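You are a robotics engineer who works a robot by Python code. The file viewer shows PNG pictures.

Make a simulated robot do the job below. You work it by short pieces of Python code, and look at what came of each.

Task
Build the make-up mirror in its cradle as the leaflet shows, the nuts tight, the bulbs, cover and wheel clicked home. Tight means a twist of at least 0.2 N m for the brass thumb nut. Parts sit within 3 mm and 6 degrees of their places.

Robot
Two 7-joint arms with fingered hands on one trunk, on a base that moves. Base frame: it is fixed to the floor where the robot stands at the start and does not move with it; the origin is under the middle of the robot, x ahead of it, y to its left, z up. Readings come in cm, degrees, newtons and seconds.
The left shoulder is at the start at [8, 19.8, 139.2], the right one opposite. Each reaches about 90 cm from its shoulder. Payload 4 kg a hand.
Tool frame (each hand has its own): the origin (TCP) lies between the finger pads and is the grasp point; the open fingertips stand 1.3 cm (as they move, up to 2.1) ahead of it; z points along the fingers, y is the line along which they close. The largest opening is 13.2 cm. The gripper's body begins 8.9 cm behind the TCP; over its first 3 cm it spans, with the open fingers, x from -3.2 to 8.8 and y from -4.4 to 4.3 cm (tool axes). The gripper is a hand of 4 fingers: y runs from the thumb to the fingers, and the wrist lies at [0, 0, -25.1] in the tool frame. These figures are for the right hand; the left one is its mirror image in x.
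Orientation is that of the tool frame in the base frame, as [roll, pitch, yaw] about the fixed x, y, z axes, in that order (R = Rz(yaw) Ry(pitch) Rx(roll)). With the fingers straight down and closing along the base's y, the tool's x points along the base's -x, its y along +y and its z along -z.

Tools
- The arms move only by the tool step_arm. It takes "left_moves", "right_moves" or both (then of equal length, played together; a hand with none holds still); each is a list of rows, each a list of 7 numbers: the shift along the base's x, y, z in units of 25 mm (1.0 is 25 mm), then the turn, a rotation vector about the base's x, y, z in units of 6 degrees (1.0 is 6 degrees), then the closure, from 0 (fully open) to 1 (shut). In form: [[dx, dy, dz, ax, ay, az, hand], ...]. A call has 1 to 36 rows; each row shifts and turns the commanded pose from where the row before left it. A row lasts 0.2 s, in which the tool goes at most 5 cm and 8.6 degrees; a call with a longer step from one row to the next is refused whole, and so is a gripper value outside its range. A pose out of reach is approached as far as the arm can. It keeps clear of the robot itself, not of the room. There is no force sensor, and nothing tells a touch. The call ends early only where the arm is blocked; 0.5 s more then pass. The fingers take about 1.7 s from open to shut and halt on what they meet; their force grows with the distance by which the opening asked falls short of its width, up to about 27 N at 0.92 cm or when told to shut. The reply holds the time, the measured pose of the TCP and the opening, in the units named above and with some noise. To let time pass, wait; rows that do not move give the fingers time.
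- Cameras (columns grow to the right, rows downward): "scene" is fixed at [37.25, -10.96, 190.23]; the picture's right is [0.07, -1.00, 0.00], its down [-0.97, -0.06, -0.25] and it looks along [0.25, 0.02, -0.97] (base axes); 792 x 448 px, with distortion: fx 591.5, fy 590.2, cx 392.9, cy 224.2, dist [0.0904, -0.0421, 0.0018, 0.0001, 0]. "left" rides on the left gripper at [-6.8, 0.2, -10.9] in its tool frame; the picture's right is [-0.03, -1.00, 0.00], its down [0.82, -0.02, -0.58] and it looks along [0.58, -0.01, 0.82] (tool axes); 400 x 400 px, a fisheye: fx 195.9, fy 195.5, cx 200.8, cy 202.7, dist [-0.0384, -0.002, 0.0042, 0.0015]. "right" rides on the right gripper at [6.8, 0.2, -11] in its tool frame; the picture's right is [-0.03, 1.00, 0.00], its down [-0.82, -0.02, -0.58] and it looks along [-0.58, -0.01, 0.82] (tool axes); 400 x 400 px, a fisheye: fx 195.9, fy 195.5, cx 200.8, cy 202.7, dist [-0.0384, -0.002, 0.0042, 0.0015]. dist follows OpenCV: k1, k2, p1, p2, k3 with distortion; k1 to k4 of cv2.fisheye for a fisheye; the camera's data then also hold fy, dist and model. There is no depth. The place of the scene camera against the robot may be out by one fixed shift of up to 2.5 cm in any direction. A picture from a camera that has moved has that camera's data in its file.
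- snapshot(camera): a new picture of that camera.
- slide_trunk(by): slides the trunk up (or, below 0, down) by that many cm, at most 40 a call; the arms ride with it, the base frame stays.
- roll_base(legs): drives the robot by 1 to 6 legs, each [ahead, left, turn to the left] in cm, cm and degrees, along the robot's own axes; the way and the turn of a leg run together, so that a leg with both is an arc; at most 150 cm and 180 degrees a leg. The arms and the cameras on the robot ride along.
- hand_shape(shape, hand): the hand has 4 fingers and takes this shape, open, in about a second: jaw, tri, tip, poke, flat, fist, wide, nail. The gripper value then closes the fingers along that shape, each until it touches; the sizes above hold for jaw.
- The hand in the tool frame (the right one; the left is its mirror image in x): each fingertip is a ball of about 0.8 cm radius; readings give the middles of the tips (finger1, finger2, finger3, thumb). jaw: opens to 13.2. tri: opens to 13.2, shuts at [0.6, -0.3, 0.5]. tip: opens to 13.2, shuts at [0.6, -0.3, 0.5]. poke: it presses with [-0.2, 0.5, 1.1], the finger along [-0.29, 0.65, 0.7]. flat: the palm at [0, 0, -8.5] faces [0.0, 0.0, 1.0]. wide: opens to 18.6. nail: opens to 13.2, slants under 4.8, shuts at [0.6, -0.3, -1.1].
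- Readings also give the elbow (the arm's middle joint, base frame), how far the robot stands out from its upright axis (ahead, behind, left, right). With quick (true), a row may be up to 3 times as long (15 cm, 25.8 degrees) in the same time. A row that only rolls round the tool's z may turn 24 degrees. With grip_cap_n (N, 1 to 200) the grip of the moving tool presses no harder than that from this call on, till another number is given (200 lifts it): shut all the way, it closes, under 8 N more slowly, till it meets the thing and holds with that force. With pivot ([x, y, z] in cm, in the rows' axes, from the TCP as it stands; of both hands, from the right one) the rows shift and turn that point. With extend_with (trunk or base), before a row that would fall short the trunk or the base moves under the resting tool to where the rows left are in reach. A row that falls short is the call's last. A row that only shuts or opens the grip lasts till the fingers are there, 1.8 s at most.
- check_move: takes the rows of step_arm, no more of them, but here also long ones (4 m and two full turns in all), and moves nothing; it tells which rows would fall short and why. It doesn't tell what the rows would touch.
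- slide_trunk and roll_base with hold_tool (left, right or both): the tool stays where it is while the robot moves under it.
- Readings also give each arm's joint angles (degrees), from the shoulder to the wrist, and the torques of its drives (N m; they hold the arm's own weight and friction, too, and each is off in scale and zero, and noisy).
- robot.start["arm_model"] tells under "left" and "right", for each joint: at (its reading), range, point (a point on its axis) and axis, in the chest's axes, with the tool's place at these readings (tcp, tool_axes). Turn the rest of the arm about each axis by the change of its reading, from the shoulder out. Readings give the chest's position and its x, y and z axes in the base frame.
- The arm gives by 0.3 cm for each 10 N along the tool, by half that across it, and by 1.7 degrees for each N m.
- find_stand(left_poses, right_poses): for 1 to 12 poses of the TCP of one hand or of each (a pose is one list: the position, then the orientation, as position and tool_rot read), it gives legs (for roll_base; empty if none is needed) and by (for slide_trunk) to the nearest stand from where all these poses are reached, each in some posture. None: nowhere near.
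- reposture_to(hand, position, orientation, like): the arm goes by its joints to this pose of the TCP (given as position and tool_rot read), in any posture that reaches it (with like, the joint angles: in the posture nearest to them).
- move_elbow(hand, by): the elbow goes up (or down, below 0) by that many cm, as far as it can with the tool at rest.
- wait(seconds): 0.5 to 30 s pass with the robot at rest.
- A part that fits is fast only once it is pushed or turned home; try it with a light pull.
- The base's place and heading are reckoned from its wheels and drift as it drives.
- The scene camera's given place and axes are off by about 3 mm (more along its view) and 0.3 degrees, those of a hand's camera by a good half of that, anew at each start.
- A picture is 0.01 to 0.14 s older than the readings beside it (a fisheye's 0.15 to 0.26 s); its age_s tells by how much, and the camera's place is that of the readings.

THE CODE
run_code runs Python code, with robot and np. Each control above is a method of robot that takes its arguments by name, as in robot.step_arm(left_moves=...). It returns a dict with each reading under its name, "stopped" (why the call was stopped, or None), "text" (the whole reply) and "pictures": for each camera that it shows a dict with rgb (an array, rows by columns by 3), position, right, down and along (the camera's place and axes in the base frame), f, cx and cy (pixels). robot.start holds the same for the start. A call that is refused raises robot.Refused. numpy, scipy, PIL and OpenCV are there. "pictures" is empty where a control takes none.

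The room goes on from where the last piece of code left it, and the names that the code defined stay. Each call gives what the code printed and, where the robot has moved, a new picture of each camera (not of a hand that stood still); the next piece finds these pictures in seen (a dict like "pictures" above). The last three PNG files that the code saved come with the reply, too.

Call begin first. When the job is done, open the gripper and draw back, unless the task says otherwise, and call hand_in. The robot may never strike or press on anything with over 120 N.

Request:
begin()

```text
The code runs in /workdir/runs/start0.
time_s: 0.0
left_position: [37.98, 8.36, 100.46]
left_tool_rot: [180.0, 0.0, 179.9]
left_grip_width: 13.18
left_shape: jaw
left_fingertips: [[-1.8, 7.45, 0.49], [1.75, 7.42, 0.56], [1.84, -7.34, 0.49], [-1.86, -7.45, 0.48]]
left_joint angles: [-20.9, -37.5, 76.3, 78.1, 109.7, 159.7, -139.4]
left_joint torques: [0.05, 7.31, 17.25, 5.45, 0.1, 0.01, 0.02]
left_elbow: [11.08, 18.51, 115.32]
right_position: [36.09, -28.39, 98.61]
right_tool_rot: [-180.0, -0.1, -180.0]
right_grip_width: 13.19
right_shape: jaw
right_fingertips: [[1.76, 7.4, 0.52], [-1.71, 7.44, 0.5], [-1.84, -7.42, 0.49], [1.79, -7.43, 0.56]]
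right_joint angles: [16.9, -40.1, 69.0, 87.9, 110.4, 158.9, 3.5]
right_joint torques: [-0.52, 5.61, 9.61, 5.99, 0.14, -0.02, 0.0]
right_elbow: [8.45, -19.75, 113.26]
trunk travel left (down, up): [-80.1, 3.9]
robot x, y, heading: [-0.1, -0.24, 0.3]
stands out: [47.4, 27.5, 30.5, 36.6]
chest position: [0.08, -0.05, 139.12]
chest axes: [[1.0, 0.0, -0.0011], [0.0, 1.0, 0.0003], [0.0011, -0.0003, 1.0]]
at 0 s; pictures: scene, right, left
```

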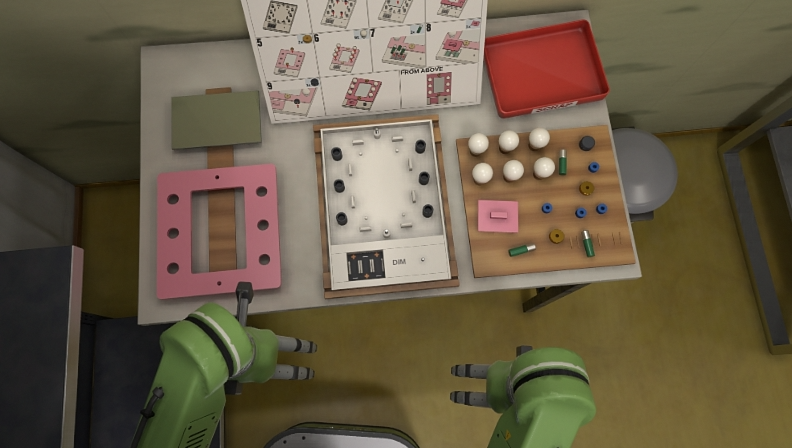

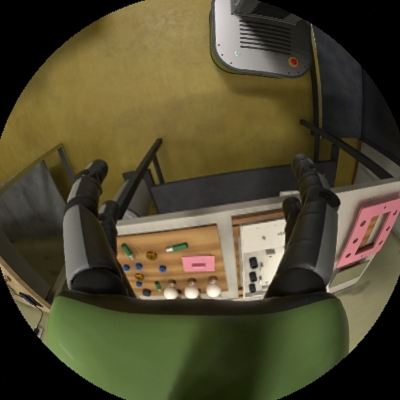

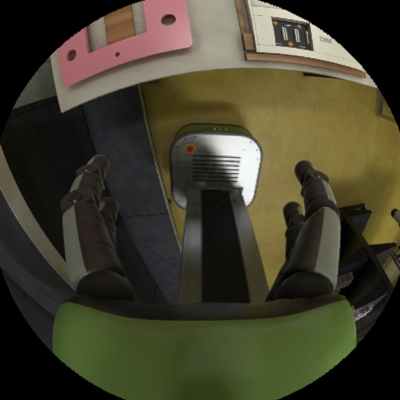

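```python
from PIL import Image
import cv2, json, os
s=robot.start
for k,v in s.items():
    if k not in('pictures','text'): print(k, v)
for c,p in s['pictures'].items():
    print(c,{k:v for k,v in p.items() if k!='rgb'})
def save(img,name,box=None,z=1):
    im=Image.fromarray(np.asarray(img))
    if box: im=im.crop(box)
    if z!=1: im=im.resize((int(im.width*z),int(im.height*z)),Image.BICUBIC)
    im.save(name)
sc=s['pictures']['scene']['rgb']
save(sc,'a.png',(230,0,500,130),5)
save(sc,'b.png',(440,110,650,290),5)
save(sc,'c.png',(300,105,470,305),5)
print(os.getcwd(), os.listdir('.'))
```

```text
stopped None
time_s 0.0
left_position [37.98, 8.36, 100.46]
left_tool_rot [180.0, 0.0, 179.9]
left_grip_width 13.18
left_shape jaw
left_fingertips [[-1.8, 7.45, 0.49], [1.75, 7.42, 0.56], [1.84, -7.34, 0.49], [-1.86, -7.45, 0.48]]
left_joint angles [-20.9, -37.5, 76.3, 78.1, 109.7, 159.7, -139.4]
left_joint torques [0.05, 7.31, 17.25, 5.45, 0.1, 0.01, 0.02]
left_elbow [11.08, 18.51, 115.32]
right_position [36.09, -28.39, 98.61]
right_tool_rot [-180.0, -0.1, -180.0]
right_grip_width 13.19
right_shape jaw
right_fingertips [[1.76, 7.4, 0.52], [-1.71, 7.44, 0.5], [-1.84, -7.42, 0.49], [1.79, -7.43, 0.56]]
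right_joint angles [16.9, -40.1, 69.0, 87.9, 110.4, 158.9, 3.5]
right_joint torques [-0.52, 5.61, 9.61, 5.99, 0.14, -0.02, 0.0]
right_elbow [8.45, -19.75, 113.26]
trunk travel left (down, up) [-80.1, 3.9]
robot x, y, heading [-0.1, -0.24, 0.3]
stands out [47.4, 27.5, 30.5, 36.6]
chest position [0.08, -0.05, 139.12]
chest axes [[1.0, 0.0, -0.0011], [0.0, 1.0, 0.0003], [0.0011, -0.0003, 1.0]]
arm_model {'left': {'at': [-20.92, -37.45, 76.33, 78.08, 109.67, 159.73, -139.4], 'range': [[-107.0, 107.0], [-66.0, 124.0], [-26.0, 95.0], [2.0, 147.0], [-164.0, 164.0], [-164.0, 164.0], [-172.0, 172.0]], 'point': [[7.84, 19.8, 10.02], [7.85, 19.8, 0.02], [-1.67, 23.44, -13.33], [10.81, 18.67, -24.12], [20.46, 14.98, -22.9], [37.72, 8.38, -13.47], [37.73, 8.38, -20.47]], 'axis': [[-0.0011, 0.0003, 1.0], [-0.3571, -0.9341, -0.0001], [-0.3571, -0.9341, -0.0001], [-0.3571, -0.9341, -0.0001], [-0.8321, 0.3181, -0.4543], [-0.6581, 0.5637, 0.4991], [-0.0012, 0.0004, 1.0]], 'slides': [False, False, False, False, False, False, False], 'tcp': [37.75, 8.37, -38.61], 'tool_axes': [[-1.0, -0.0001, -0.0012], [-0.0001, 1.0, -0.0004], [0.0012, -0.0004, -1.0]]}, 'right': {'at': [16.94, -40.14, 68.98, 87.9, 110.41, 158.93, 3.47], 'range': [[-107.0, 107.0], [-66.0, 124.0], [-26.0, 95.0], [2.0, 147.0], [-164.0, 164.0], [-164.0, 164.0], [-172.0, 172.0]], 'point': [[7.84, -19.7, 10.03], [7.85, -19.71, 0.03], [-2.49, -16.56, -12.82], [8.29, -19.84, -25.78], [18.18, -22.85, -24.6], [35.9, -28.25, -15.25], [35.91, -28.25, -22.25]], 'axis': [[0.0011, -0.0003, -1.0], [-0.2914, -0.9566, 0.0], [-0.2914, -0.9566, 0.0], [-0.2914, -0.9566, 0.0], [0.8539, -0.2601, 0.4508], [0.865, 0.0521, -0.499], [0.0014, -0.0003, -1.0]], 'slides': [False, False, False, False, False, False, False], 'tcp': [35.93, -28.26, -40.38],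 'tool_axes': [[-1.0, 0.0001, -0.0014], [0.0001, 1.0, -0.0003], [0.0014, -0.0003, -1.0]]}}
scene {'position': array([ 37.25, -10.96, 190.23]), 'right': array([ 0.065 , -0.9979,  0.    ]), 'down': array([-0.9653, -0.0629, -0.2534]), 'along': array([ 0.2528,  0.0165, -0.9674]), 'f': 591.5, 'cx': 392.9, 'cy': 224.2, 'fy': 590.2, 'dist': array([ 0.0904, -0.0421,  0.0018,  0.0001,  0.    ]), 'model': 'radial', 'age_s': 0.119}
right {'position': array([ 29.28, -28.16, 109.62]), 'right': array([ 0.026 ,  0.9997, -0.0012]), 'down': array([ 0.8167, -0.0205,  0.5768]), 'along': array([ 0.5765, -0.016 , -0.817 ]), 'f': 195.9, 'cx': 200.8, 'cy': 202.7, 'fy': 195.5, 'dist': array([-0.0384, -0.002 ,  0.0042,  0.0015]), 'model': 'fisheye', 'age_s': 0.236}
left {'position': array([ 44.99,   8.39, 111.48]), 'right': array([ 0.0267, -0.9997, -0.001 ]), 'down': array([-0.8158, -0.0224,  0.5778]), 'along': array([-0.5777, -0.0147, -0.8161]), 'f': 195.9, 'cx': 200.8, 'cy': 202.7, 'fy': 195.5, 'dist': array([-0.0384, -0.002 ,  0.0042,  0.0015]), 'model': 'fisheye', 'age_s': 0.193}
/workdir/runs/start0 ['now.json', '.link', '.new', 'a.png', '.mark', 'c.png', '.shown', 'printed.txt', 'pics', 'b.png']
at 0 s; pictures: a.png, b.png, c.png
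```

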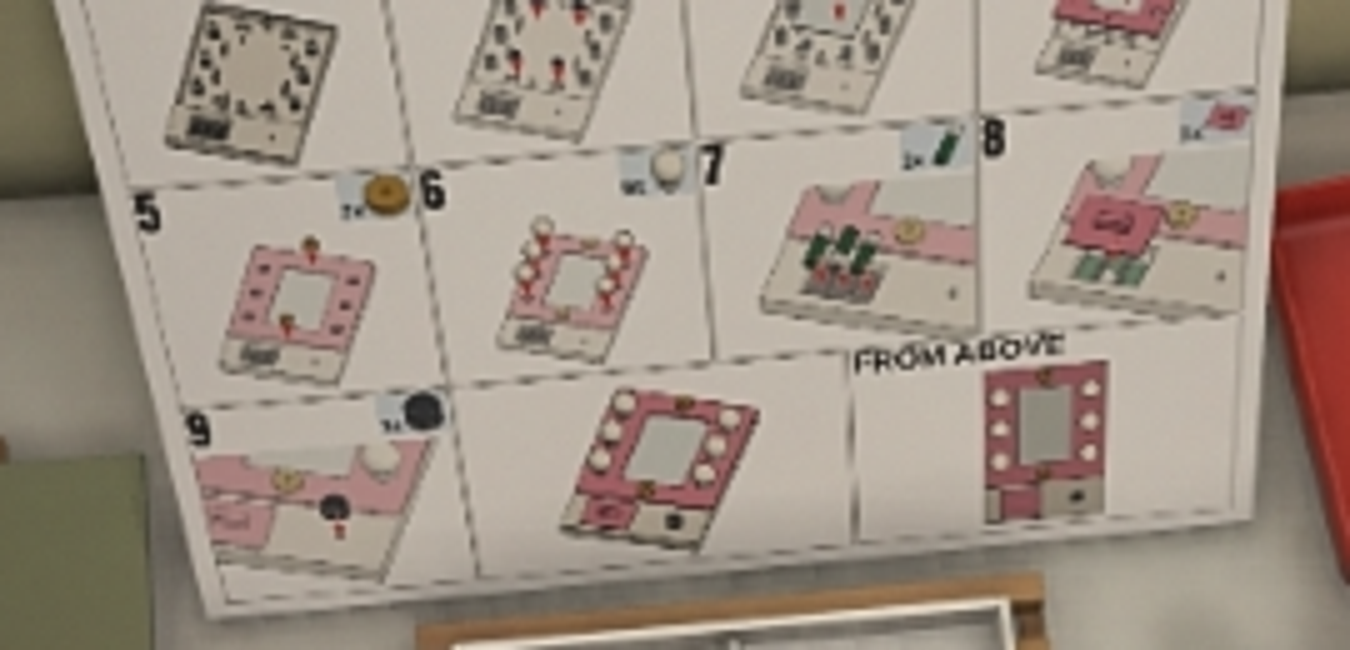

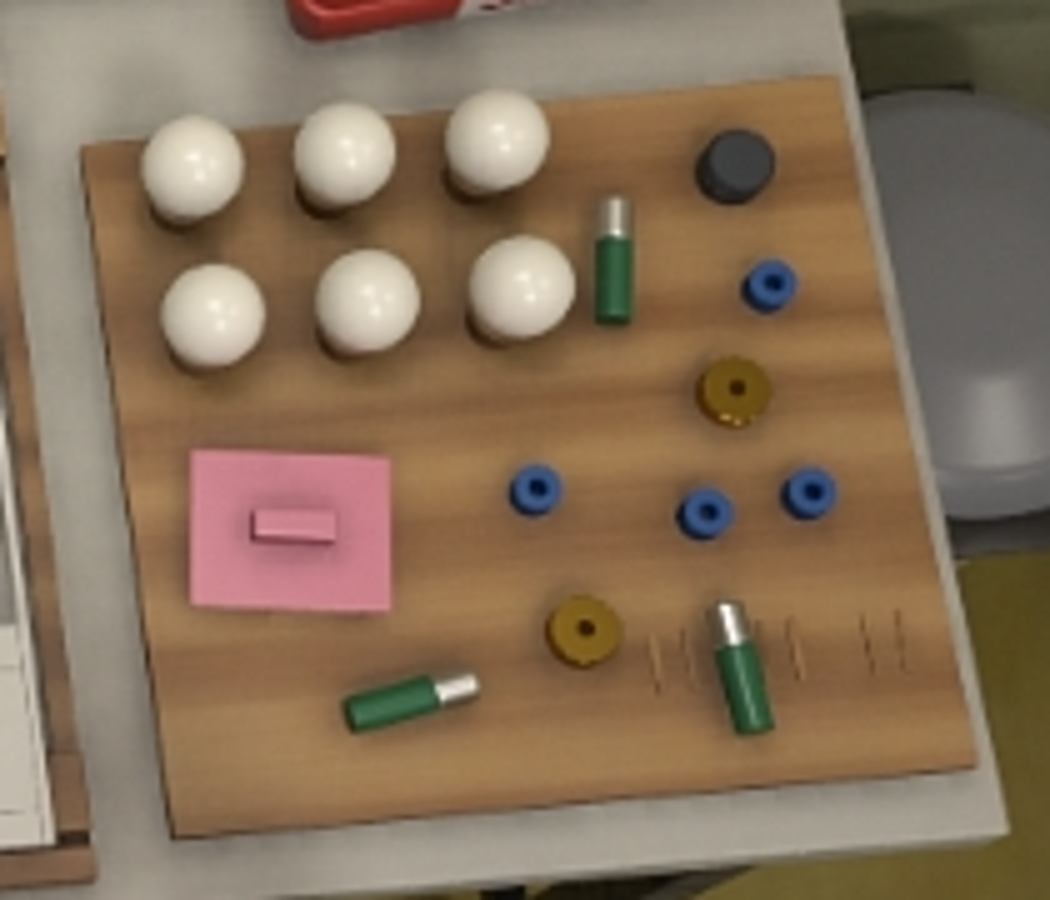

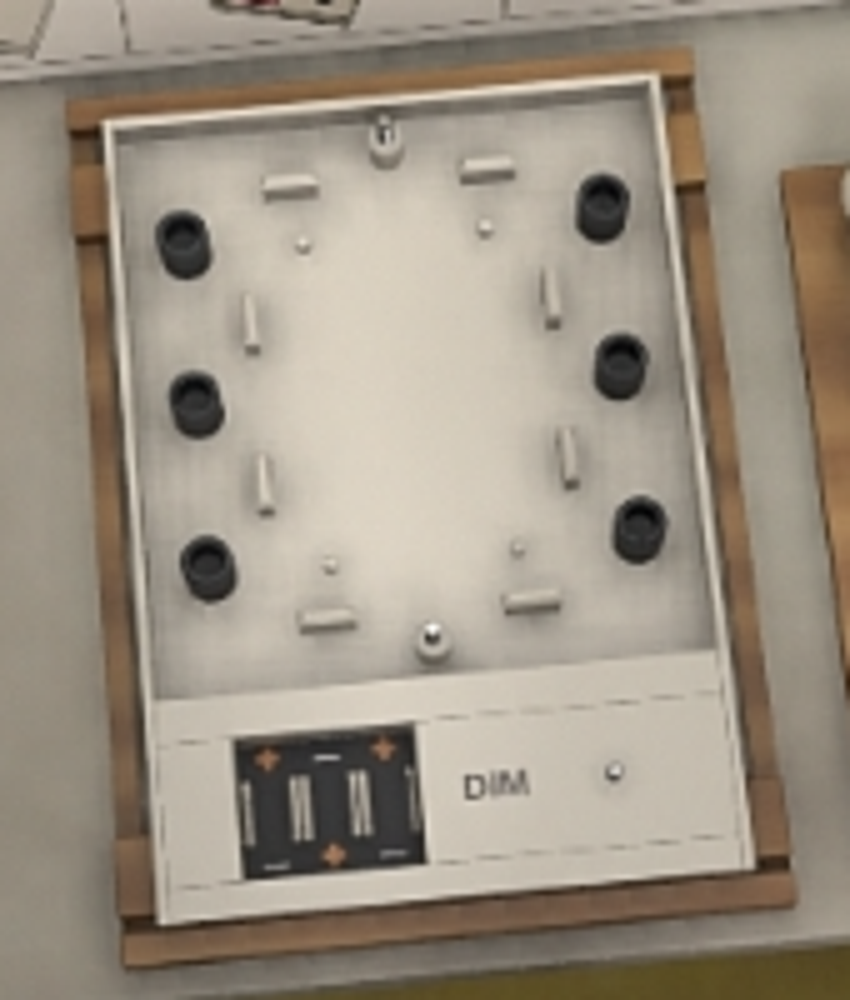

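```python
from scipy.spatial.transform import Rotation as Rot
from scipy.optimize import least_squares
np.set_printoptions(precision=2,suppress=True,linewidth=160)
def Kmat(p): return np.array([[p['f'],0,p['cx']],[0,p['fy'],p['cy']],[0,0,1.]])
def Rcam(p):
    R=np.stack([p['right'],p['down'],p['along']],1).astype(float)
    u,_,vt=np.linalg.svd(R); return u@vt
def ray(p,uv):
    uv=np.array(uv,float).reshape(-1,1,2)
    if p['model']=='fisheye':
        xd=(uv[:,0,0]-p['cx'])/p['f']; yd=(uv[:,0,1]-p['cy'])/p['fy']
        td=np.hypot(xd,yd); th=td.copy(); k=p['dist']
        for _ in range(20):
            th=td/(1+k[0]*th**2+k[1]*th**4+k[2]*th**6+k[3]*th**8)
        s_=np.where(td>1e-9,np.sin(th)/np.maximum(td,1e-9),1)
        d=np.stack([xd*s_,yd*s_,np.cos(th)],1)
    else:
        n=cv2.undistortPoints(uv,Kmat(p),np.array(p['dist'],float))[:,0]
        d=np.c_[n,np.ones(len(n))]; d/=np.linalg.norm(d,axis=1)[:,None]
    d=d@Rcam(p).T
    return d[0] if len(d)==1 else d
def proj(p,X):
    X=np.array(X,float); one=X.ndim==1; X=X.reshape(-1,3)
    c=(X-p['position'])@Rcam(p); k=p['dist']
    if p['model']=='fisheye':
        r=np.hypot(c[:,0],c[:,1]); th=np.arctan2(r,c[:,2])
        td=th*(1+k[0]*th**2+k[1]*th**4+k[2]*th**6+k[3]*th**8)
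        x=td*c[:,0]/np.maximum(r,1e-9); y=td*c[:,1]/np.maximum(r,1e-9)
    else:
        a=c[:,0]/c[:,2]; b=c[:,1]/c[:,2]; r2=a*a+b*b
        m=1+k[0]*r2+k[1]*r2**2+k[4]*r2**3
        x=a*m+2*k[2]*a*b+k[3]*(r2+2*a*a); y=b*m+k[2]*(r2+2*b*b)+2*k[3]*a*b
    o=np.stack([p['cx']+p['f']*x,p['cy']+p['fy']*y],1)
    return o[0] if one else o
def onz(p,uv,z):
    d=ray(p,uv); o=np.array(p['position'])
    if d.ndim==1: return o+d*(z-o[2])/d[2]
    return o+d*((z-o[2])/d[:,2])[:,None]
def tri(obs):
    A=np.zeros((3,3)); b=np.zeros(3)
    for p,uv in obs:
        d=ray(p,uv); M=np.eye(3)-np.outer(d,d); A+=M; b+=M@p['position']
    X=np.linalg.solve(A,b)
    return X,[round(float(np.linalg.norm(proj(p,X)-np.array(uv))),1) for p,uv in obs]
P0=s['pictures']
print(tri([(P0['scene'],(498,215)),(P0['right'],(199,264))]))
print(tri([(P0['scene'],(557,236)),(P0['right'],(152,255))]))
print(tri([(P0['scene'],(219,283)),(P0['left'],(118,54))]))
print(tri([(P0['scene'],(139,325)),(P0['left'],(61,111))]))
save(P0['right']['rgb'],'a.png',(100,180,400,320),4)
save(sc,'b.png',(140,70,300,320),4)
save(sc,'c.png',(470,0,630,130),5)
```

```text
(array([ 69.37, -29.48,  79.61]), [1.2, 0.9])
(array([ 65.82, -40.81,  79.7 ]), [1.8, 1.3])
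(array([53.51, 25.2 , 71.65]), [1.9, 1.7])
(array([43.76, 35.86, 79.1 ]), [2.9, 2.3])
at 0 s; pictures: a.png, b.png, c.png
```

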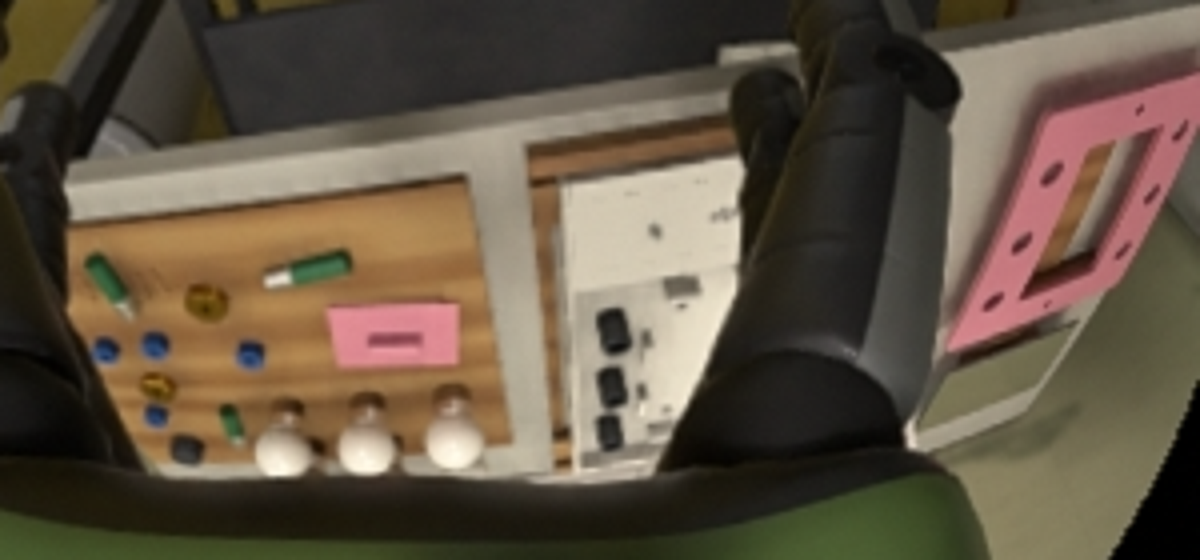

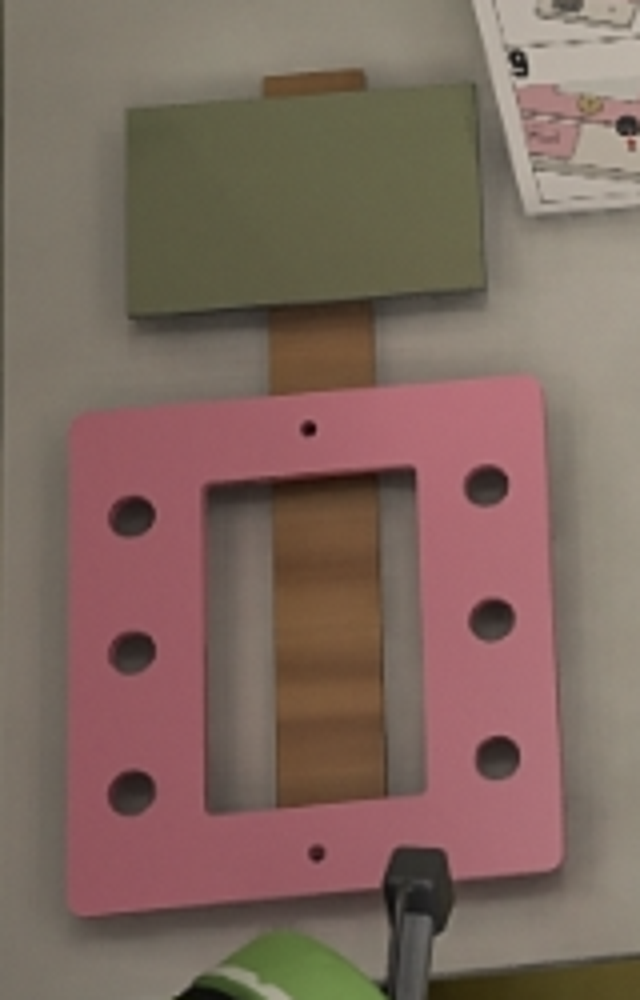

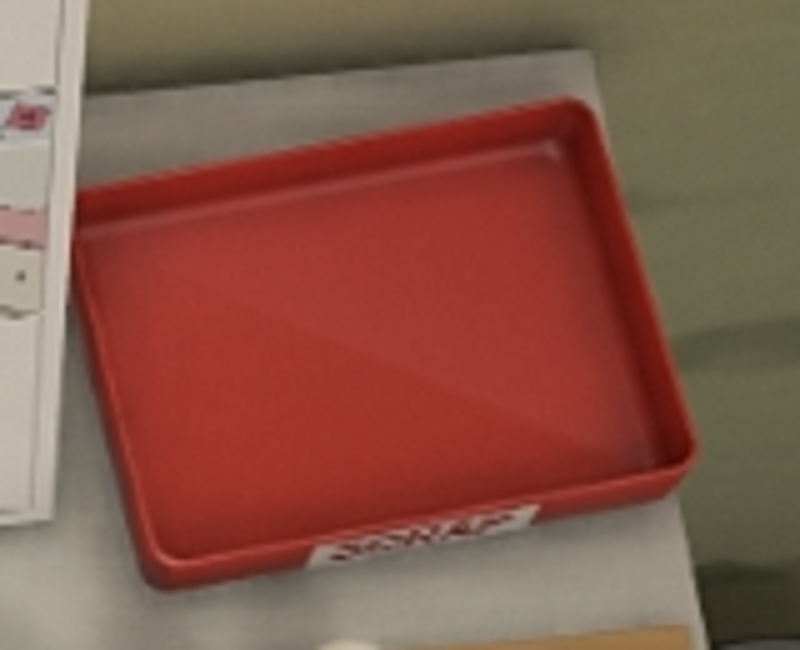

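```python
S=P0['scene']
for n,uv in dict(tblFL=(139,325),tblFR=(641,277),tblBL=(141,46),tblBR=(589,10),leafL=(272,124),leafR=(480,104),crFL=(325,298),crFR=(459,286),crBL=(313,125),crBR=(438,114),glass=(216,120),bezel=(219,231),boardFL=(474,277),boardBR=(607,125)).items():
    print(n,onz(S,uv,77.5))
def pose(r,h):
    return np.array(r[h+'_position'],float), Rot.from_euler('xyz',r[h+'_tool_rot'],degrees=True)
def Rdown(yaw,tilt=0):
    # yaw 0 : tool x = -X, y=+Y ; tilt>0 : fingers swing toward tool -x (forward at yaw 0)
    return Rot.from_euler('z',yaw,degrees=True)*Rot.from_euler('y',-tilt,degrees=True)*Rot.from_matrix(np.diag([-1.,1,-1]))
def eul(R): return R.as_euler('xyz',degrees=True).tolist()
print(eul(Rdown(0)),eul(Rdown(0,30)), Rdown(0,30).as_matrix())
print(robot.find_stand(right_poses=[[70,-10,110]+eul(Rdown(0,30)),[85,-10,80]+eul(Rdown(0)),[85,-50,80]+eul(Rdown(0)),[60,-10,80]+eul(Rdown(0))],left_poses=[[85,25,80]+eul(Rdown(0))]))
```

```text
tblFL [44.36 36.71 77.5 ]
tblFR [ 59.45 -56.67  77.5 ]
tblBL [101.94  46.14  77.5 ]
tblBR [116.79 -47.74  77.5 ]
leafL [86.35 17.08 77.5 ]
leafR [ 93.63 -25.36  77.5 ]
crFL [51.37  2.9  77.5 ]
crFR [ 55.32 -22.45  77.5 ]
crBL [86.72  8.71 77.5 ]
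crBR [ 90.85 -16.8   77.5 ]
glass [86.42 28.51 77.5 ]
bezel [63.16 24.71 77.5 ]
boardFL [ 57.25 -25.26  77.5 ]
boardBR [ 90.44 -51.14  77.5 ]
[180.0, 0.0, 180.0] [180.0, 29.999999999999993, 180.0] [[-0.87  0.    0.5 ]
 [ 0.    1.    0.  ]
 [-0.5   0.   -0.87]]
{'stopped': None, 'text': 'legs: [[45.0, -15.0, 0.0], [0.0, 0.0, 15.0]]\nby: 0.0', 'legs': [[45.0, -15.0, 0.0], [0.0, 0.0, 15.0]], 'by': 0.0, 'pictures': {}}
at 0 s; pictures: scene
```

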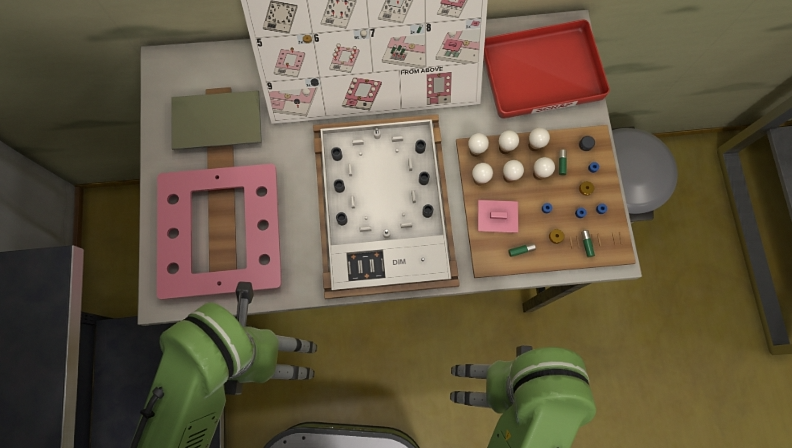

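```python
AM=s['arm_model']
def fk(h,q,pts=False):
    m=AM[h]; R=np.eye(3); t=np.zeros(3); Ps=[]; Ax=[]
    for i in range(7):
        a=np.array(m['axis'][i]); a=a/np.linalg.norm(a); p=np.array(m['point'][i])
        Ps.append(R@p+t); Ax.append(R@a)
        Ri=Rot.from_rotvec(a*np.radians(q[i]-m['at'][i])).as_matrix()
        t=t+R@(p-Ri@p); R=R@Ri
    T=R@np.array(m['tcp'])+t; A=R@np.array(m['tool_axes']).T
    return (T,A,np.array(Ps),np.array(Ax)) if pts else (T,A)
def ik(h,p,R,q0):
    lo,hi=np.array(AM[h]['range']).T
    q0=np.clip(q0,lo+1,hi-1)
    def f(q):
        T,A=fk(h,q); return np.r_[T-p,Rot.from_matrix(A@R.T).as_rotvec()*30,(q-q0)*0.0005]
    r=least_squares(f,q0,bounds=(lo,hi),max_nfev=60)
    return r.x,np.linalg.norm(r.fun[:6])
q0=np.array(AM['right']['at'])
for dz in(-59,-50,-40):
  for x in (30,40,50,55,60,65,70):
    q,e=ik('right',np.array([x,-10,dz]),Rdown(0).as_matrix(),q0)
    print(dz,x,q.round(0),round(e,2), fk('right',q,True)[2][2:5,2]-dz)
print(onz(S,(345,424),20),onz(S,(345,424),30))
print(tri([(S,(345,424)),(P0['left'],(218,125))]))
```

```text
-59 30 [-24. -37.  37.  89. 145. 109.  79.] 0.0 [45.6  28.84 25.2 ]
-59 40 [-17. -19.  36.  74. 144. 111.  71.] 0.0 [43.12 28.14 24.72]
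-59 50 [-13.   4.  28.  56. 146. 107.  69.] 0.0 [42.27 29.84 25.89]
-59 55 [-12.  17.  20.  46. 149. 101.  70.] 0.0 [43.01 31.97 27.34]
-59 60 [-11.  37.   7.  32. 153.  91.  74.] 0.0 [45.61 35.97 30.12]
-59 65 [-10.  59. -12.  19. 159.  75.  79.] 2.01 [50.44 41.66 34.4 ]
-59 70 [ -9.  60. -12.  19. 160.  72.  79.] 5.52 [50.78 42.34 35.24]
-50 30 [-24. -39.  42. 103. 130. 134.  64.] 0.0 [36.96 20.36 19.52]
-50 40 [-17. -21.  43.  85. 130. 135.  56.] 0.0 [34.4  20.04 19.31]
-50 50 [-13.  -1.  37.  67. 134. 129.  57.] 0.0 [33.24 21.85 20.51]
-50 55 [-12.  12.  31.  57. 137. 123.  59.] 0.0 [33.59 23.7  21.74]
-50 60 [-11.  26.  22.  46. 142. 116.  62.] 0.0 [34.96 26.52 23.63]
-50 65 [-10.  47.   7.  31. 148. 102.  68.] 0.0 [38.56 31.49 27.02]
-50 70 [ -9.  68. -12.  19. 155.  86.  74.] 2.35 [43.74 37.31 31.26]
-40 30 [-24. -49.  66. 101. 106. 164.  39.] 0.0 [29.02 13.96 15.37]
-40 40 [-17. -28.  65.  81. 106. 164.  33.] 0.0 [25.25 13.96 15.37]
-40 50 [-13.  -1.  48.  70. 109. 160.  32.] 0.0 [23.24 14.47 15.69]
-40 55 [-12.  12.  40.  62. 117. 151.  39.] 0.0 [23.58 16.02 16.69]
-40 60 [-11.  25.  32.  53. 126. 141.  46.] 0.0 [24.8  18.51 18.31]
-40 65 [-10.  41.  20.  41. 134. 128.  54.] 0.0 [27.31 22.27 20.79]
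-40 70 [ -9.  73.  -9.  21. 148. 103.  67.] 0.0 [35.21 31.26 26.86]
[25.06  1.23 20.  ] [25.78  0.52 30.  ]
(array([25.75,  0.59, 24.22]), [2.0, 1.1])
at 0 s; pictures: none, as the robot has not moved
```

```python
th=np.radians(9.2); u,v=30,-20
x=u*np.cos(th)-v*np.sin(th); y=u*np.sin(th)+v*np.cos(th)
print(x,y)
r=robot.step_arm(left_moves=[[0,0,1,0,0,0,0]]*3,right_moves=[[0,0,1.2,0,0,0,0]]*3)
r=robot.roll_base(legs=[[0,0,8.9],[0,v+0.2,0],[u,0,0]])
print(r['text'])
```

```text
32.81171170602634 -14.946289670704711
time_s: 6.2
left_position: [69.73, -0.94, 102.96]
left_tool_rot: [-180.0, -0.2, -171.5]
left_grip_width: 13.18
left_shape: jaw
left_fingertips: [[-1.8, 7.45, 0.49], [1.75, 7.42, 0.56], [1.84, -7.34, 0.49], [-1.86, -7.45, 0.48]]
left_joint angles: [-20.8, -41.2, 85.5, 73.5, 106.4, 163.2, -142.7]
left_joint torques: [-0.17, 6.3, 17.84, 5.37, 0.14, 0.03, 0.05]
left_elbow: [41.5, 5.08, 116.96]
right_position: [73.4, -37.59, 99.77]
right_tool_rot: [180.0, -0.2, -171.5]
right_grip_width: 13.19
right_shape: jaw
right_fingertips: [[1.76, 7.4, 0.52], [-1.71, 7.44, 0.5], [-1.84, -7.42, 0.49], [1.79, -7.43, 0.56]]
right_joint angles: [16.9, -42.2, 73.2, 86.2, 108.6, 160.9, 1.6]
right_joint torques: [-0.57, 5.0, 10.16, 6.31, 0.13, -0.04, -0.03]
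right_elbow: [44.5, -33.25, 114.15]
trunk travel left (down, up): [-80.1, 3.9]
robot x, y, heading: [33.3, -14.87, 8.6]
stands out: [47.6, 27.5, 30.8, 36.6]
chest position: [33.66, -14.85, 139.14]
chest axes: [[0.9891, 0.1473, -0.0024], [-0.1473, 0.9891, 0.0003], [0.0024, 0.0, 1.0]]
at 6 s; pictures: scene, right, left
```

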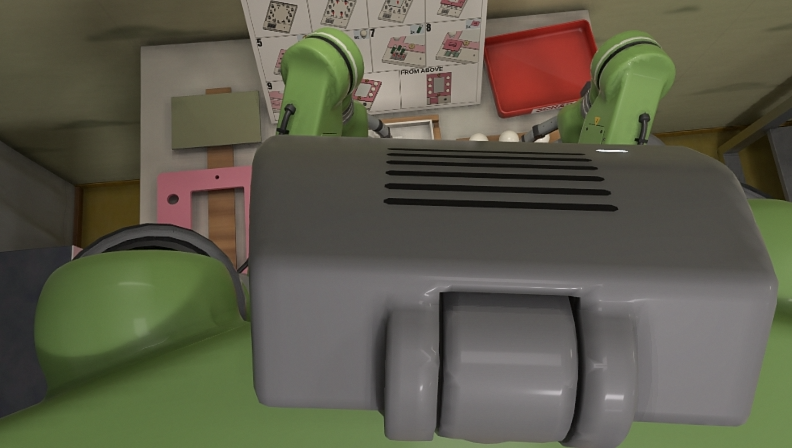

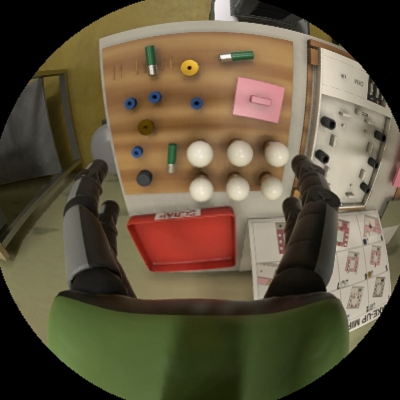

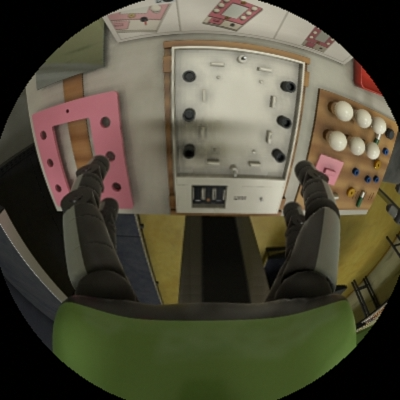

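```python
PSI=9.0
RW=Rot.from_euler('z',PSI,degrees=True)   # W -> base
def toW(v): return RW.inv().apply(v)
def toB(v): return RW.apply(v)
def picW(p):
    q=dict(p)
    for k in('position','right','down','along'): q[k]=toW(np.array(p[k],float))
    return q
class St: pass
st=St(); st.r=r; st.grip={'left':0.,'right':0.}
def upd(r):
    if 'right_position' in r: st.r=r
    if r.get('stopped'): print('STOPPED:',r['stopped'])
    return r
def pose(h,r=None):
    r=r or st.r
    return toW(r[h+'_position']), RW.inv()*Rot.from_euler('xyz',r[h+'_tool_rot'],degrees=True)
def yawtilt(R):
    M=(R*Rot.from_matrix(np.diag([-1.,1,-1])).inv())
    e=M.as_euler('ZYX',degrees=True); return np.array([e[0],-e[1],e[2]])
def show(h):
    p,R=pose(h); r=st.r
    print(h,'p',p,'yaw,tilt,roll',yawtilt(R),'w',r[h+'_grip_width'],'q',r[h+'_joint angles'],'t',r['time_s'])
def mkrows(dp,dR,g,step=3.0,rstep=7.0,n=None):
    rv=np.degrees(toB(dR.as_rotvec())); d=toB(dp)
    if n is None: n=max(1,int(np.ceil(max(np.linalg.norm(d)/step,np.linalg.norm(rv)/rstep))))
    return [[*(d/n/2.5).tolist(),*(rv/n/6).tolist(),float(g)]]*n
def play(h,rows,**kw):
    for i in range(0,len(rows),36):
        r=upd(robot.step_arm(**{h+'_moves':rows[i:i+36]},**kw))
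        if r.get('stopped'): break
    st.grip[h]=rows[-1][6]
    return r
def goto(h,p=None,R=None,g=None,step=3.0,rstep=7.0,check=False,**kw):
    p0,R0=pose(h)
    p=p0 if p is None else np.array(p,float); R=R0 if R is None else R
    g=st.grip[h] if g is None else g
    rows=mkrows(p-p0,R*R0.inv(),g,step,rstep)
    if check: return robot.check_move(**{h+'_moves':rows})['text']
    return play(h,rows,**kw)
def rel(h,d=(0,0,0),rv=(0,0,0),g=None,step=3.0,rstep=7.0,n=None,**kw):
    g=st.grip[h] if g is None else g
    return play(h,mkrows(np.array(d,float),Rot.from_rotvec(np.radians(rv)),g,step,rstep,n),**kw)
def snap(c):
    r=robot.snapshot(camera=c); upd(r)
    return picW(r['pictures'][c])
SW=picW(S)
for n,uv in dict(tblFL=(139,325),tblFR=(641,277),leafL=(272,124),leafR=(480,104),crFL=(325,298),crFR=(459,286),crBL=(313,125),crBR=(438,114)).items():
    print(n,onz(SW,uv,77.5))
for z in(85,90,95,100): print(z,onz(SW,(241,0),z),onz(SW,(488,0),z))
show('left');show('right')
r=robot.snapshot(camera='left'); print(r['text'], r.keys())
save(seen['right']['rgb'][::-1,::-1],'a.png',None,2.5)
```

```text
tblFL [49.56 29.32 77.5 ]
tblFR [ 49.86 -65.28  77.5 ]
leafL [87.96  3.36 77.5 ]
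leafR [ 88.51 -39.69  77.5 ]
crFL [51.19 -5.17 77.5 ]
crFR [ 51.12 -30.83  77.5 ]
crBL [87.01 -4.97 77.5 ]
crBR [ 87.11 -30.8   77.5 ]
85 [111.82   6.91  85.  ] [107.39 -42.56  85.  ]
90 [108.17   5.79  90.  ] [103.95 -41.33  90.  ]
95 [104.53   4.67  95.  ] [100.52 -40.1   95.  ]
100 [100.88   3.55 100.  ] [ 97.08 -38.87 100.  ]
left p [ 68.72 -11.84 102.96] yaw,tilt,roll [-0.5 -0.2 -0. ] w 13.18 q [-20.8, -41.2, 85.5, 73.5, 106.4, 163.2, -142.7] t 6.2
right p [ 66.62 -48.61  99.77] yaw,tilt,roll [-0.5 -0.2  0. ] w 13.19 q [16.9, -42.2, 73.2, 86.2, 108.6, 160.9, 1.6] t 6.2
taken dict_keys(['stopped', 'text', 'taken', 'pictures'])
at 6 s; pictures: a.png
```

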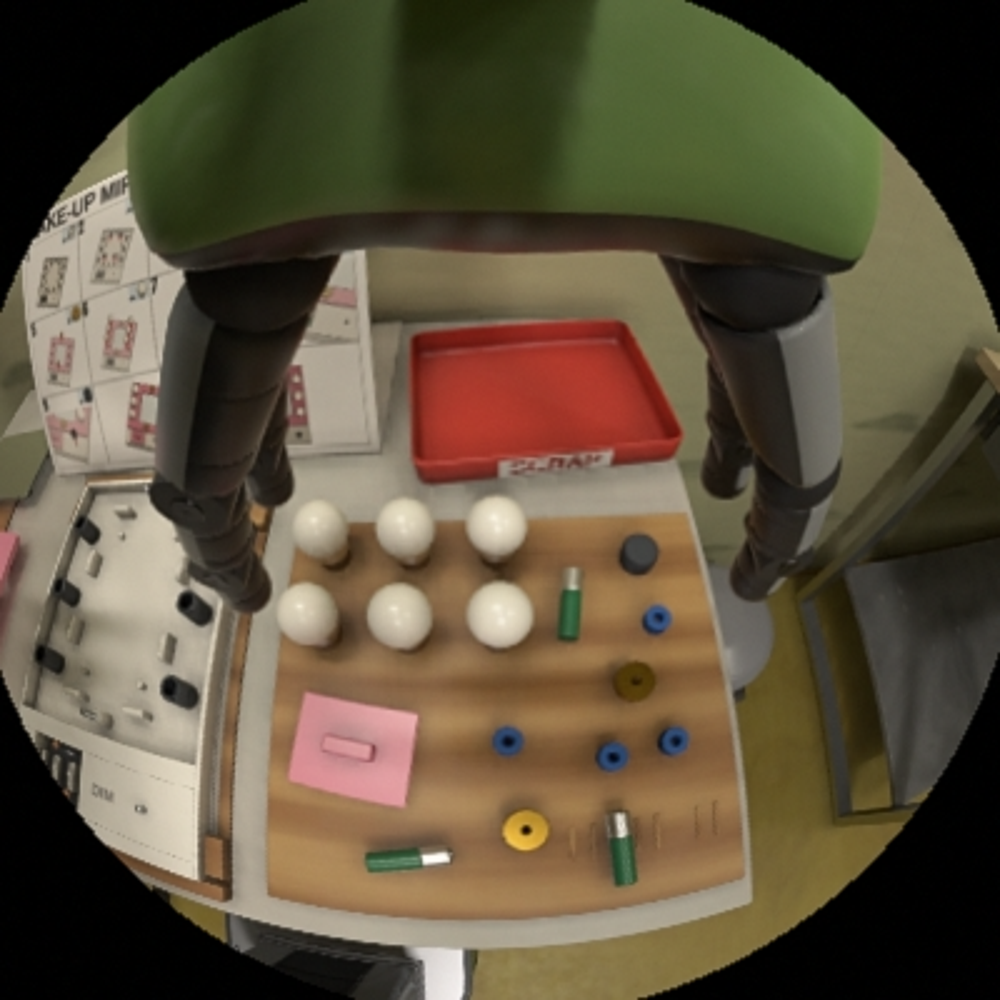

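```python
print(goto('left',[82,-12,104],Rdown(0,90),check=True))
print(goto('left',[82,-12,104],Rdown(-10,80),check=True))
```

```text
every row is in reach
left fingertips at the last pose, as now bent (base frame): [[82.0, 8.3, 105.8], [82.0, 8.3, 102.2], [84.3, -6.3, 102.2], [84.3, -6.3, 105.8]]
every row is in reach
left fingertips at the last pose, as now bent (base frame): [[83.5, 8.3, 105.7], [82.9, 8.3, 102.2], [82.7, -6.5, 102.2], [83.3, -6.5, 105.7]]
at 6 s; pictures: scene
```

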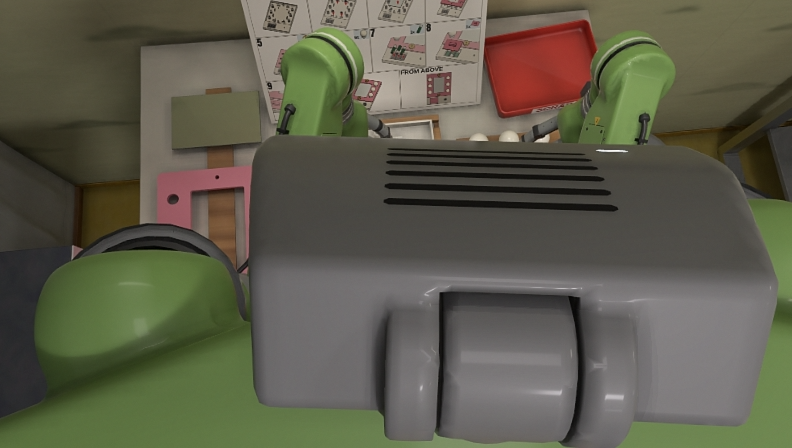

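```python
goto('left',[82,-12,103],Rdown(0,85)); show('left'); print(st.r['left_elbow'])
def rect(p,origin,ex,ey,W,H,ppc=25,interp=cv2.INTER_CUBIC):
    # rectified view of a plane: origin=top-left, ex to the right, ey down; size in cm
    xs=(np.arange(int(W*ppc))+.5)/ppc; ys=(np.arange(int(H*ppc))+.5)/ppc
    X=np.array(origin,float)+xs[None,:,None]*np.array(ex,float)+ys[:,None,None]*np.array(ey,float)
    uv=proj(p,X.reshape(-1,3)).reshape(len(ys),len(xs),2).astype(np.float32)
    return cv2.remap(np.ascontiguousarray(p['rgb']),uv[...,0],uv[...,1],interp)
p=snap('left')
up=np.array([np.sin(np.radians(26)),0,np.cos(np.radians(26))])
save(rect(p,np.array([88,6,77.5])+up*40,[0,-1,0],-up,48,42),'a.png')
```

```text
STOPPED: stopped in row 2 (right hand): the arm was blocked (arm near the robot's body); the commanded pose is now the measured one
left p [ 68.7  -11.99 102.79] yaw,tilt,roll [-0.5 -0.2  0.1] w 13.18 q [-20.9, -41.1, 85.4, 73.5, 106.3, 163.3, -142.8] t 6.9
[41.5, 5.08, 116.96]
at 7 s; pictures: scene, a.png
```

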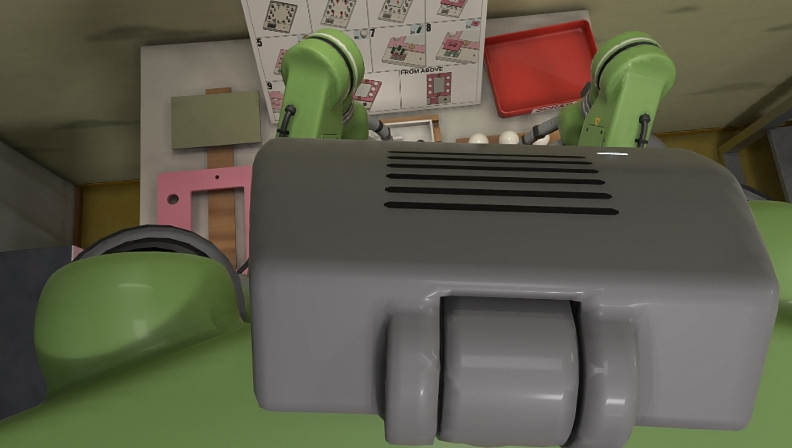

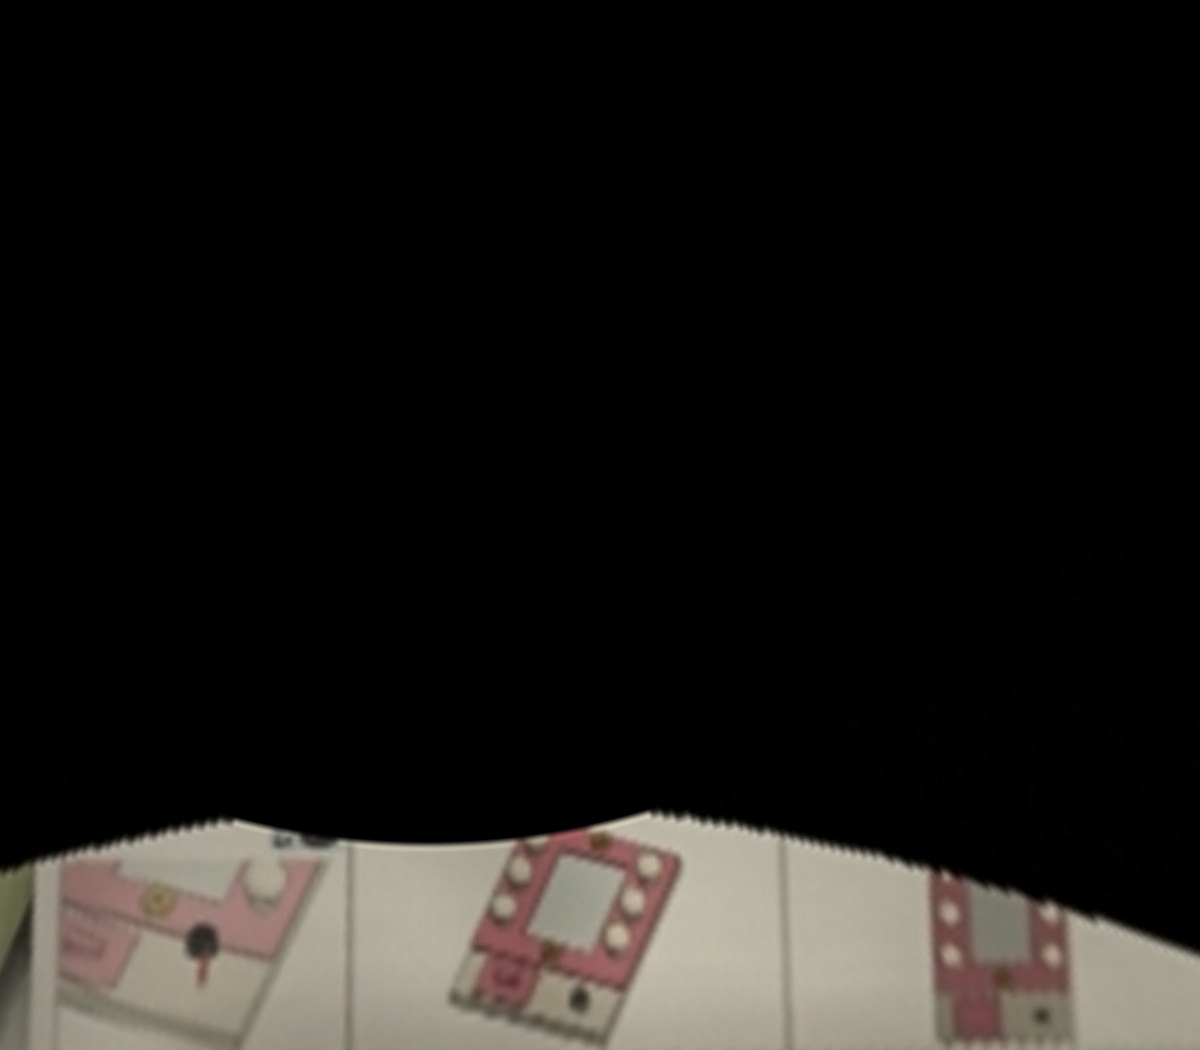

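```python
print(st.r['text'])
```

```text
time_s: 6.9
left_position: [69.73, -1.1, 102.79]
left_tool_rot: [179.9, -0.2, -171.5]
left_grip_width: 13.18
left_shape: jaw
left_fingertips: [[-1.8, 7.45, 0.49], [1.75, 7.42, 0.56], [1.84, -7.34, 0.49], [-1.86, -7.45, 0.48]]
left_joint angles: [-20.9, -41.1, 85.4, 73.5, 106.3, 163.3, -142.8]
left_joint torques: [-0.13, 6.98, 17.94, 5.34, 0.09, 0.04, 0.04]
left_elbow: [41.5, 5.08, 116.96]
right_position: [73.21, -37.54, 99.73]
right_tool_rot: [180.0, -0.1, -171.5]
right_grip_width: 13.19
right_shape: jaw
right_fingertips: [[1.76, 7.4, 0.52], [-1.71, 7.44, 0.5], [-1.84, -7.42, 0.49], [1.79, -7.43, 0.56]]
right_joint angles: [16.9, -42.2, 73.2, 86.3, 108.6, 160.9, 1.6]
right_joint torques: [-0.4, 5.34, 10.34, 5.97, 0.11, -0.01, 0.0]
right_elbow: [44.5, -33.25, 114.15]
left joints allow a turn about the tool's z of: [40.0, -310.0]
trunk travel left (down, up): [-80.1, 3.9]
robot x, y, heading: [33.3, -14.87, 8.6]
stands out: [47.5, 27.5, 30.8, 36.6]
chest position: [33.6, -14.92, 139.18]
chest axes: [[0.9891, 0.1474, -0.0015], [-0.1474, 0.9891, 0.0004], [0.0016, -0.0001, 1.0]]
stopped in row 2 (right hand): the arm was blocked (arm near the robot's body); the commanded pose is now the measured one
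at 7 s; pictures: none, as the robot has not moved
```

```python
rel('right',[3,-3,-3]); show('right'); print(st.r['right_elbow'])
rel('left',[5,0,-3]); show('left'); print(st.r['left_elbow'])
```

```text
right p [ 69.41 -51.64  96.68] yaw,tilt,roll [-0.5 -0.1  0.1] w 13.19 q [20.5, -31.1, 65.0, 79.7, 118.0, 150.3, 7.5] t 8.4
[47.84, -33.87, 113.03]
left p [ 73.42 -12.02  99.76] yaw,tilt,roll [-0.5 -0.2  0.1] w 13.18 q [-18.2, -28.5, 77.5, 63.7, 119.7, 148.2, -132.1] t 9.4
[45.14, 4.64, 116.64]
at 9 s; pictures: scene, right, left
```

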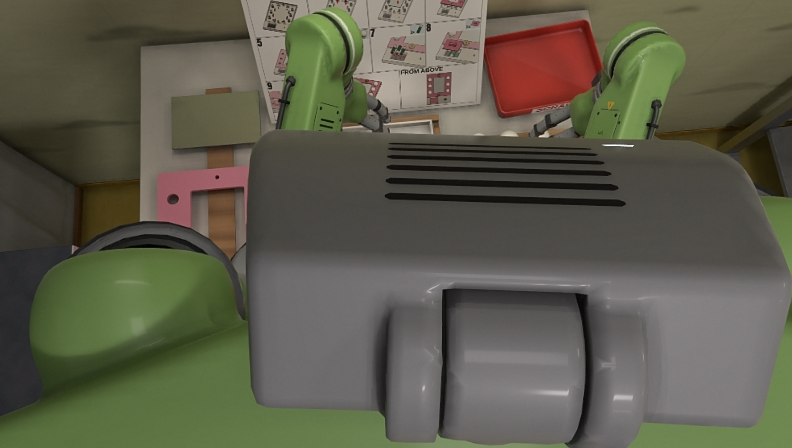

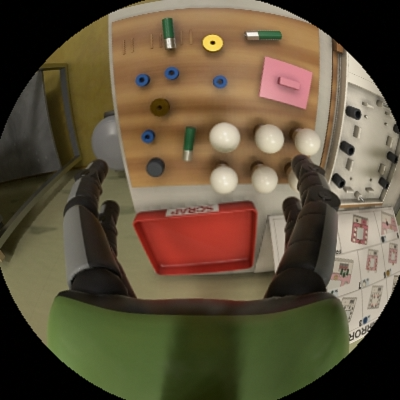

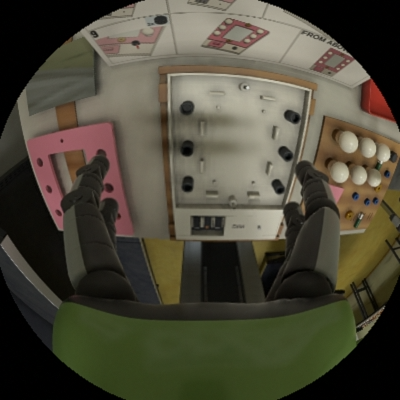

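```python
goto('left',[83,-14,102],Rdown(0,85)); show('left'); print(st.r['left_elbow'])
p=snap('left')
save(rect(p,np.array([88,6,77.5])+up*40,[0,-1,0],-up,48,42),'a.png')
```

```text
left p [ 82.97 -13.82 102.17] yaw,tilt,roll [-0.7 85.   0.8] w 13.18 q [-34.7, -27.2, 16.6, 101.3, 88.6, 41.5, -18.8] t 13.2
[31.91, 8.94, 107.61]
at 13 s; pictures: scene, left, a.png
```

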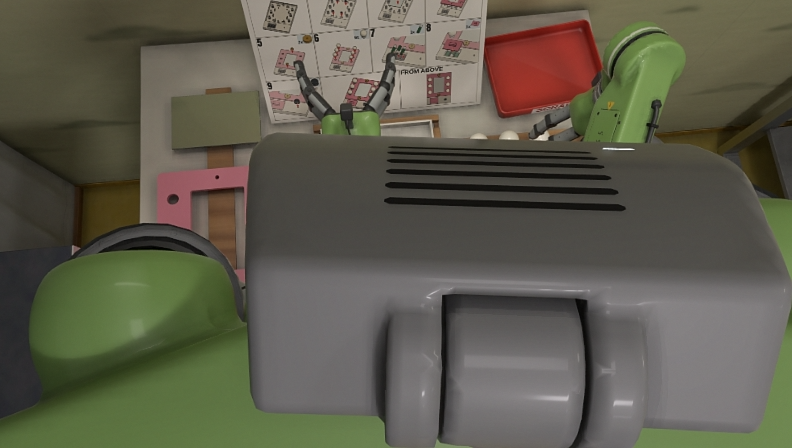

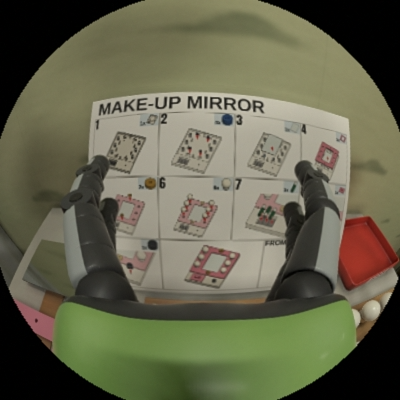

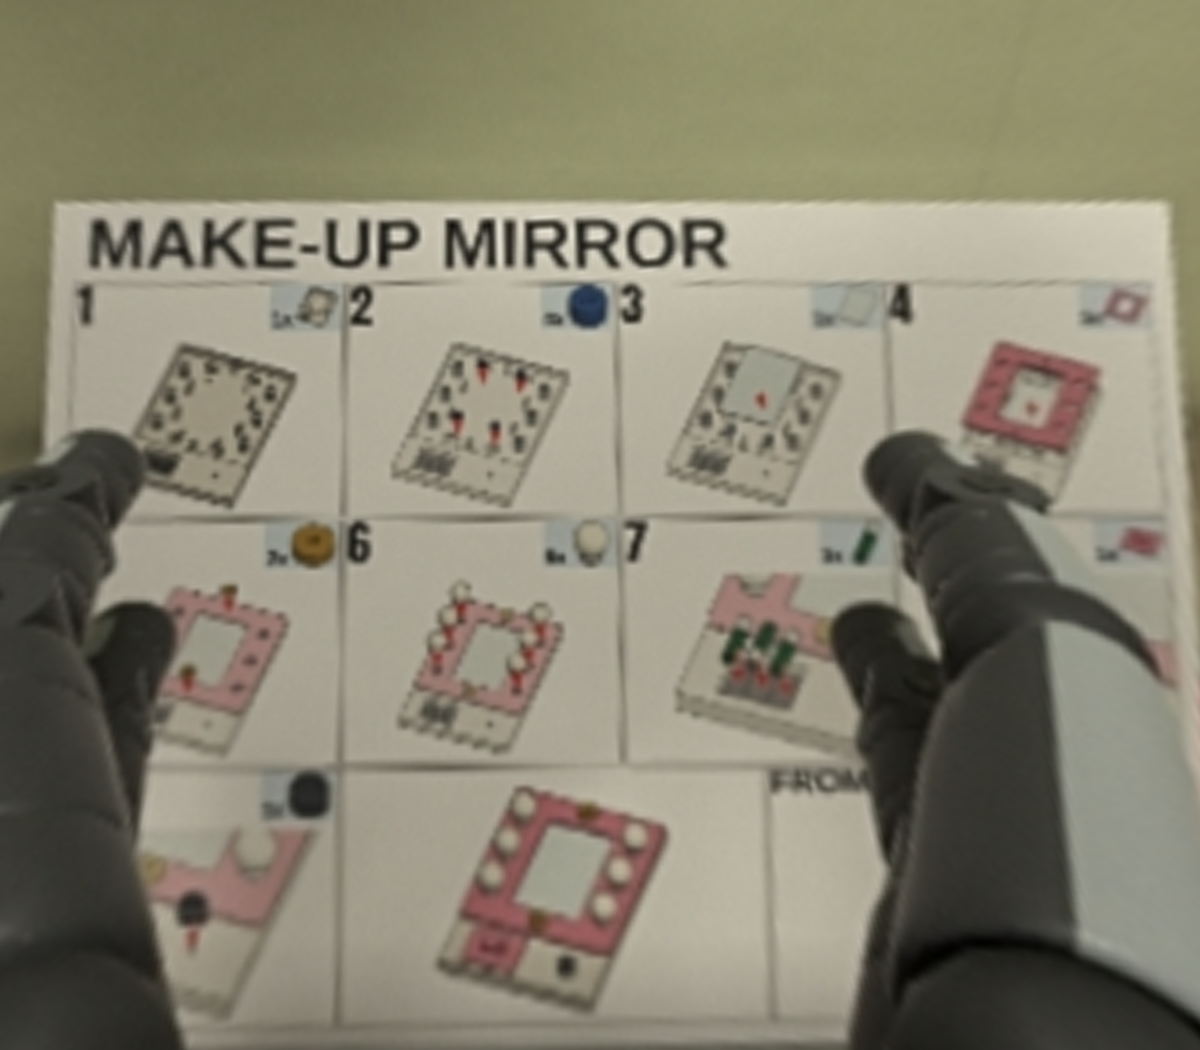

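```python
O=np.array([88,6,77.5])+up*40
goto('left',[92,-18,100.5],Rdown(0,85)); show('left')
p=snap('left'); save(rect(p,O+[0,-12,0]-up*10,[0,-1,0],-up,26,12,50),'a.png')
goto('left',[92,-29,100.5],Rdown(0,85)); show('left')
p=snap('left'); save(rect(p,O+[0,-22,0]-up*10,[0,-1,0],-up,26,12,50),'b.png')
goto('left',[87,-29,92],Rdown(0,80)); show('left'); print(st.r['left_elbow'])
p=snap('left'); save(rect(p,O+[0,-22,0]-up*20,[0,-1,0],-up,26,12,50),'c.png')
```

```text
left p [ 92.05 -18.02 100.54] yaw,tilt,roll [-0.7 85.1  0.7] w 13.18 q [-31.7, -8.5, 14.5, 83.1, 87.8, 37.7, -15.5] t 14.6
left p [ 91.77 -29.16 100.48] yaw,tilt,roll [-1.2 85.1  1.3] w 13.18 q [-45.4, 4.8, 12.0, 70.1, 79.5, 53.6, -14.6] t 16.1
left p [ 87.25 -28.83  91.78] yaw,tilt,roll [ 1.5 80.  -1.7] w 13.18 q [-49.8, 4.5, 6.9, 64.4, 75.6, 57.3, -4.7] t 17.2
[44.74, 0.26, 107.42]
at 17 s; pictures: scene, left, a.png, b.png, c.png
```

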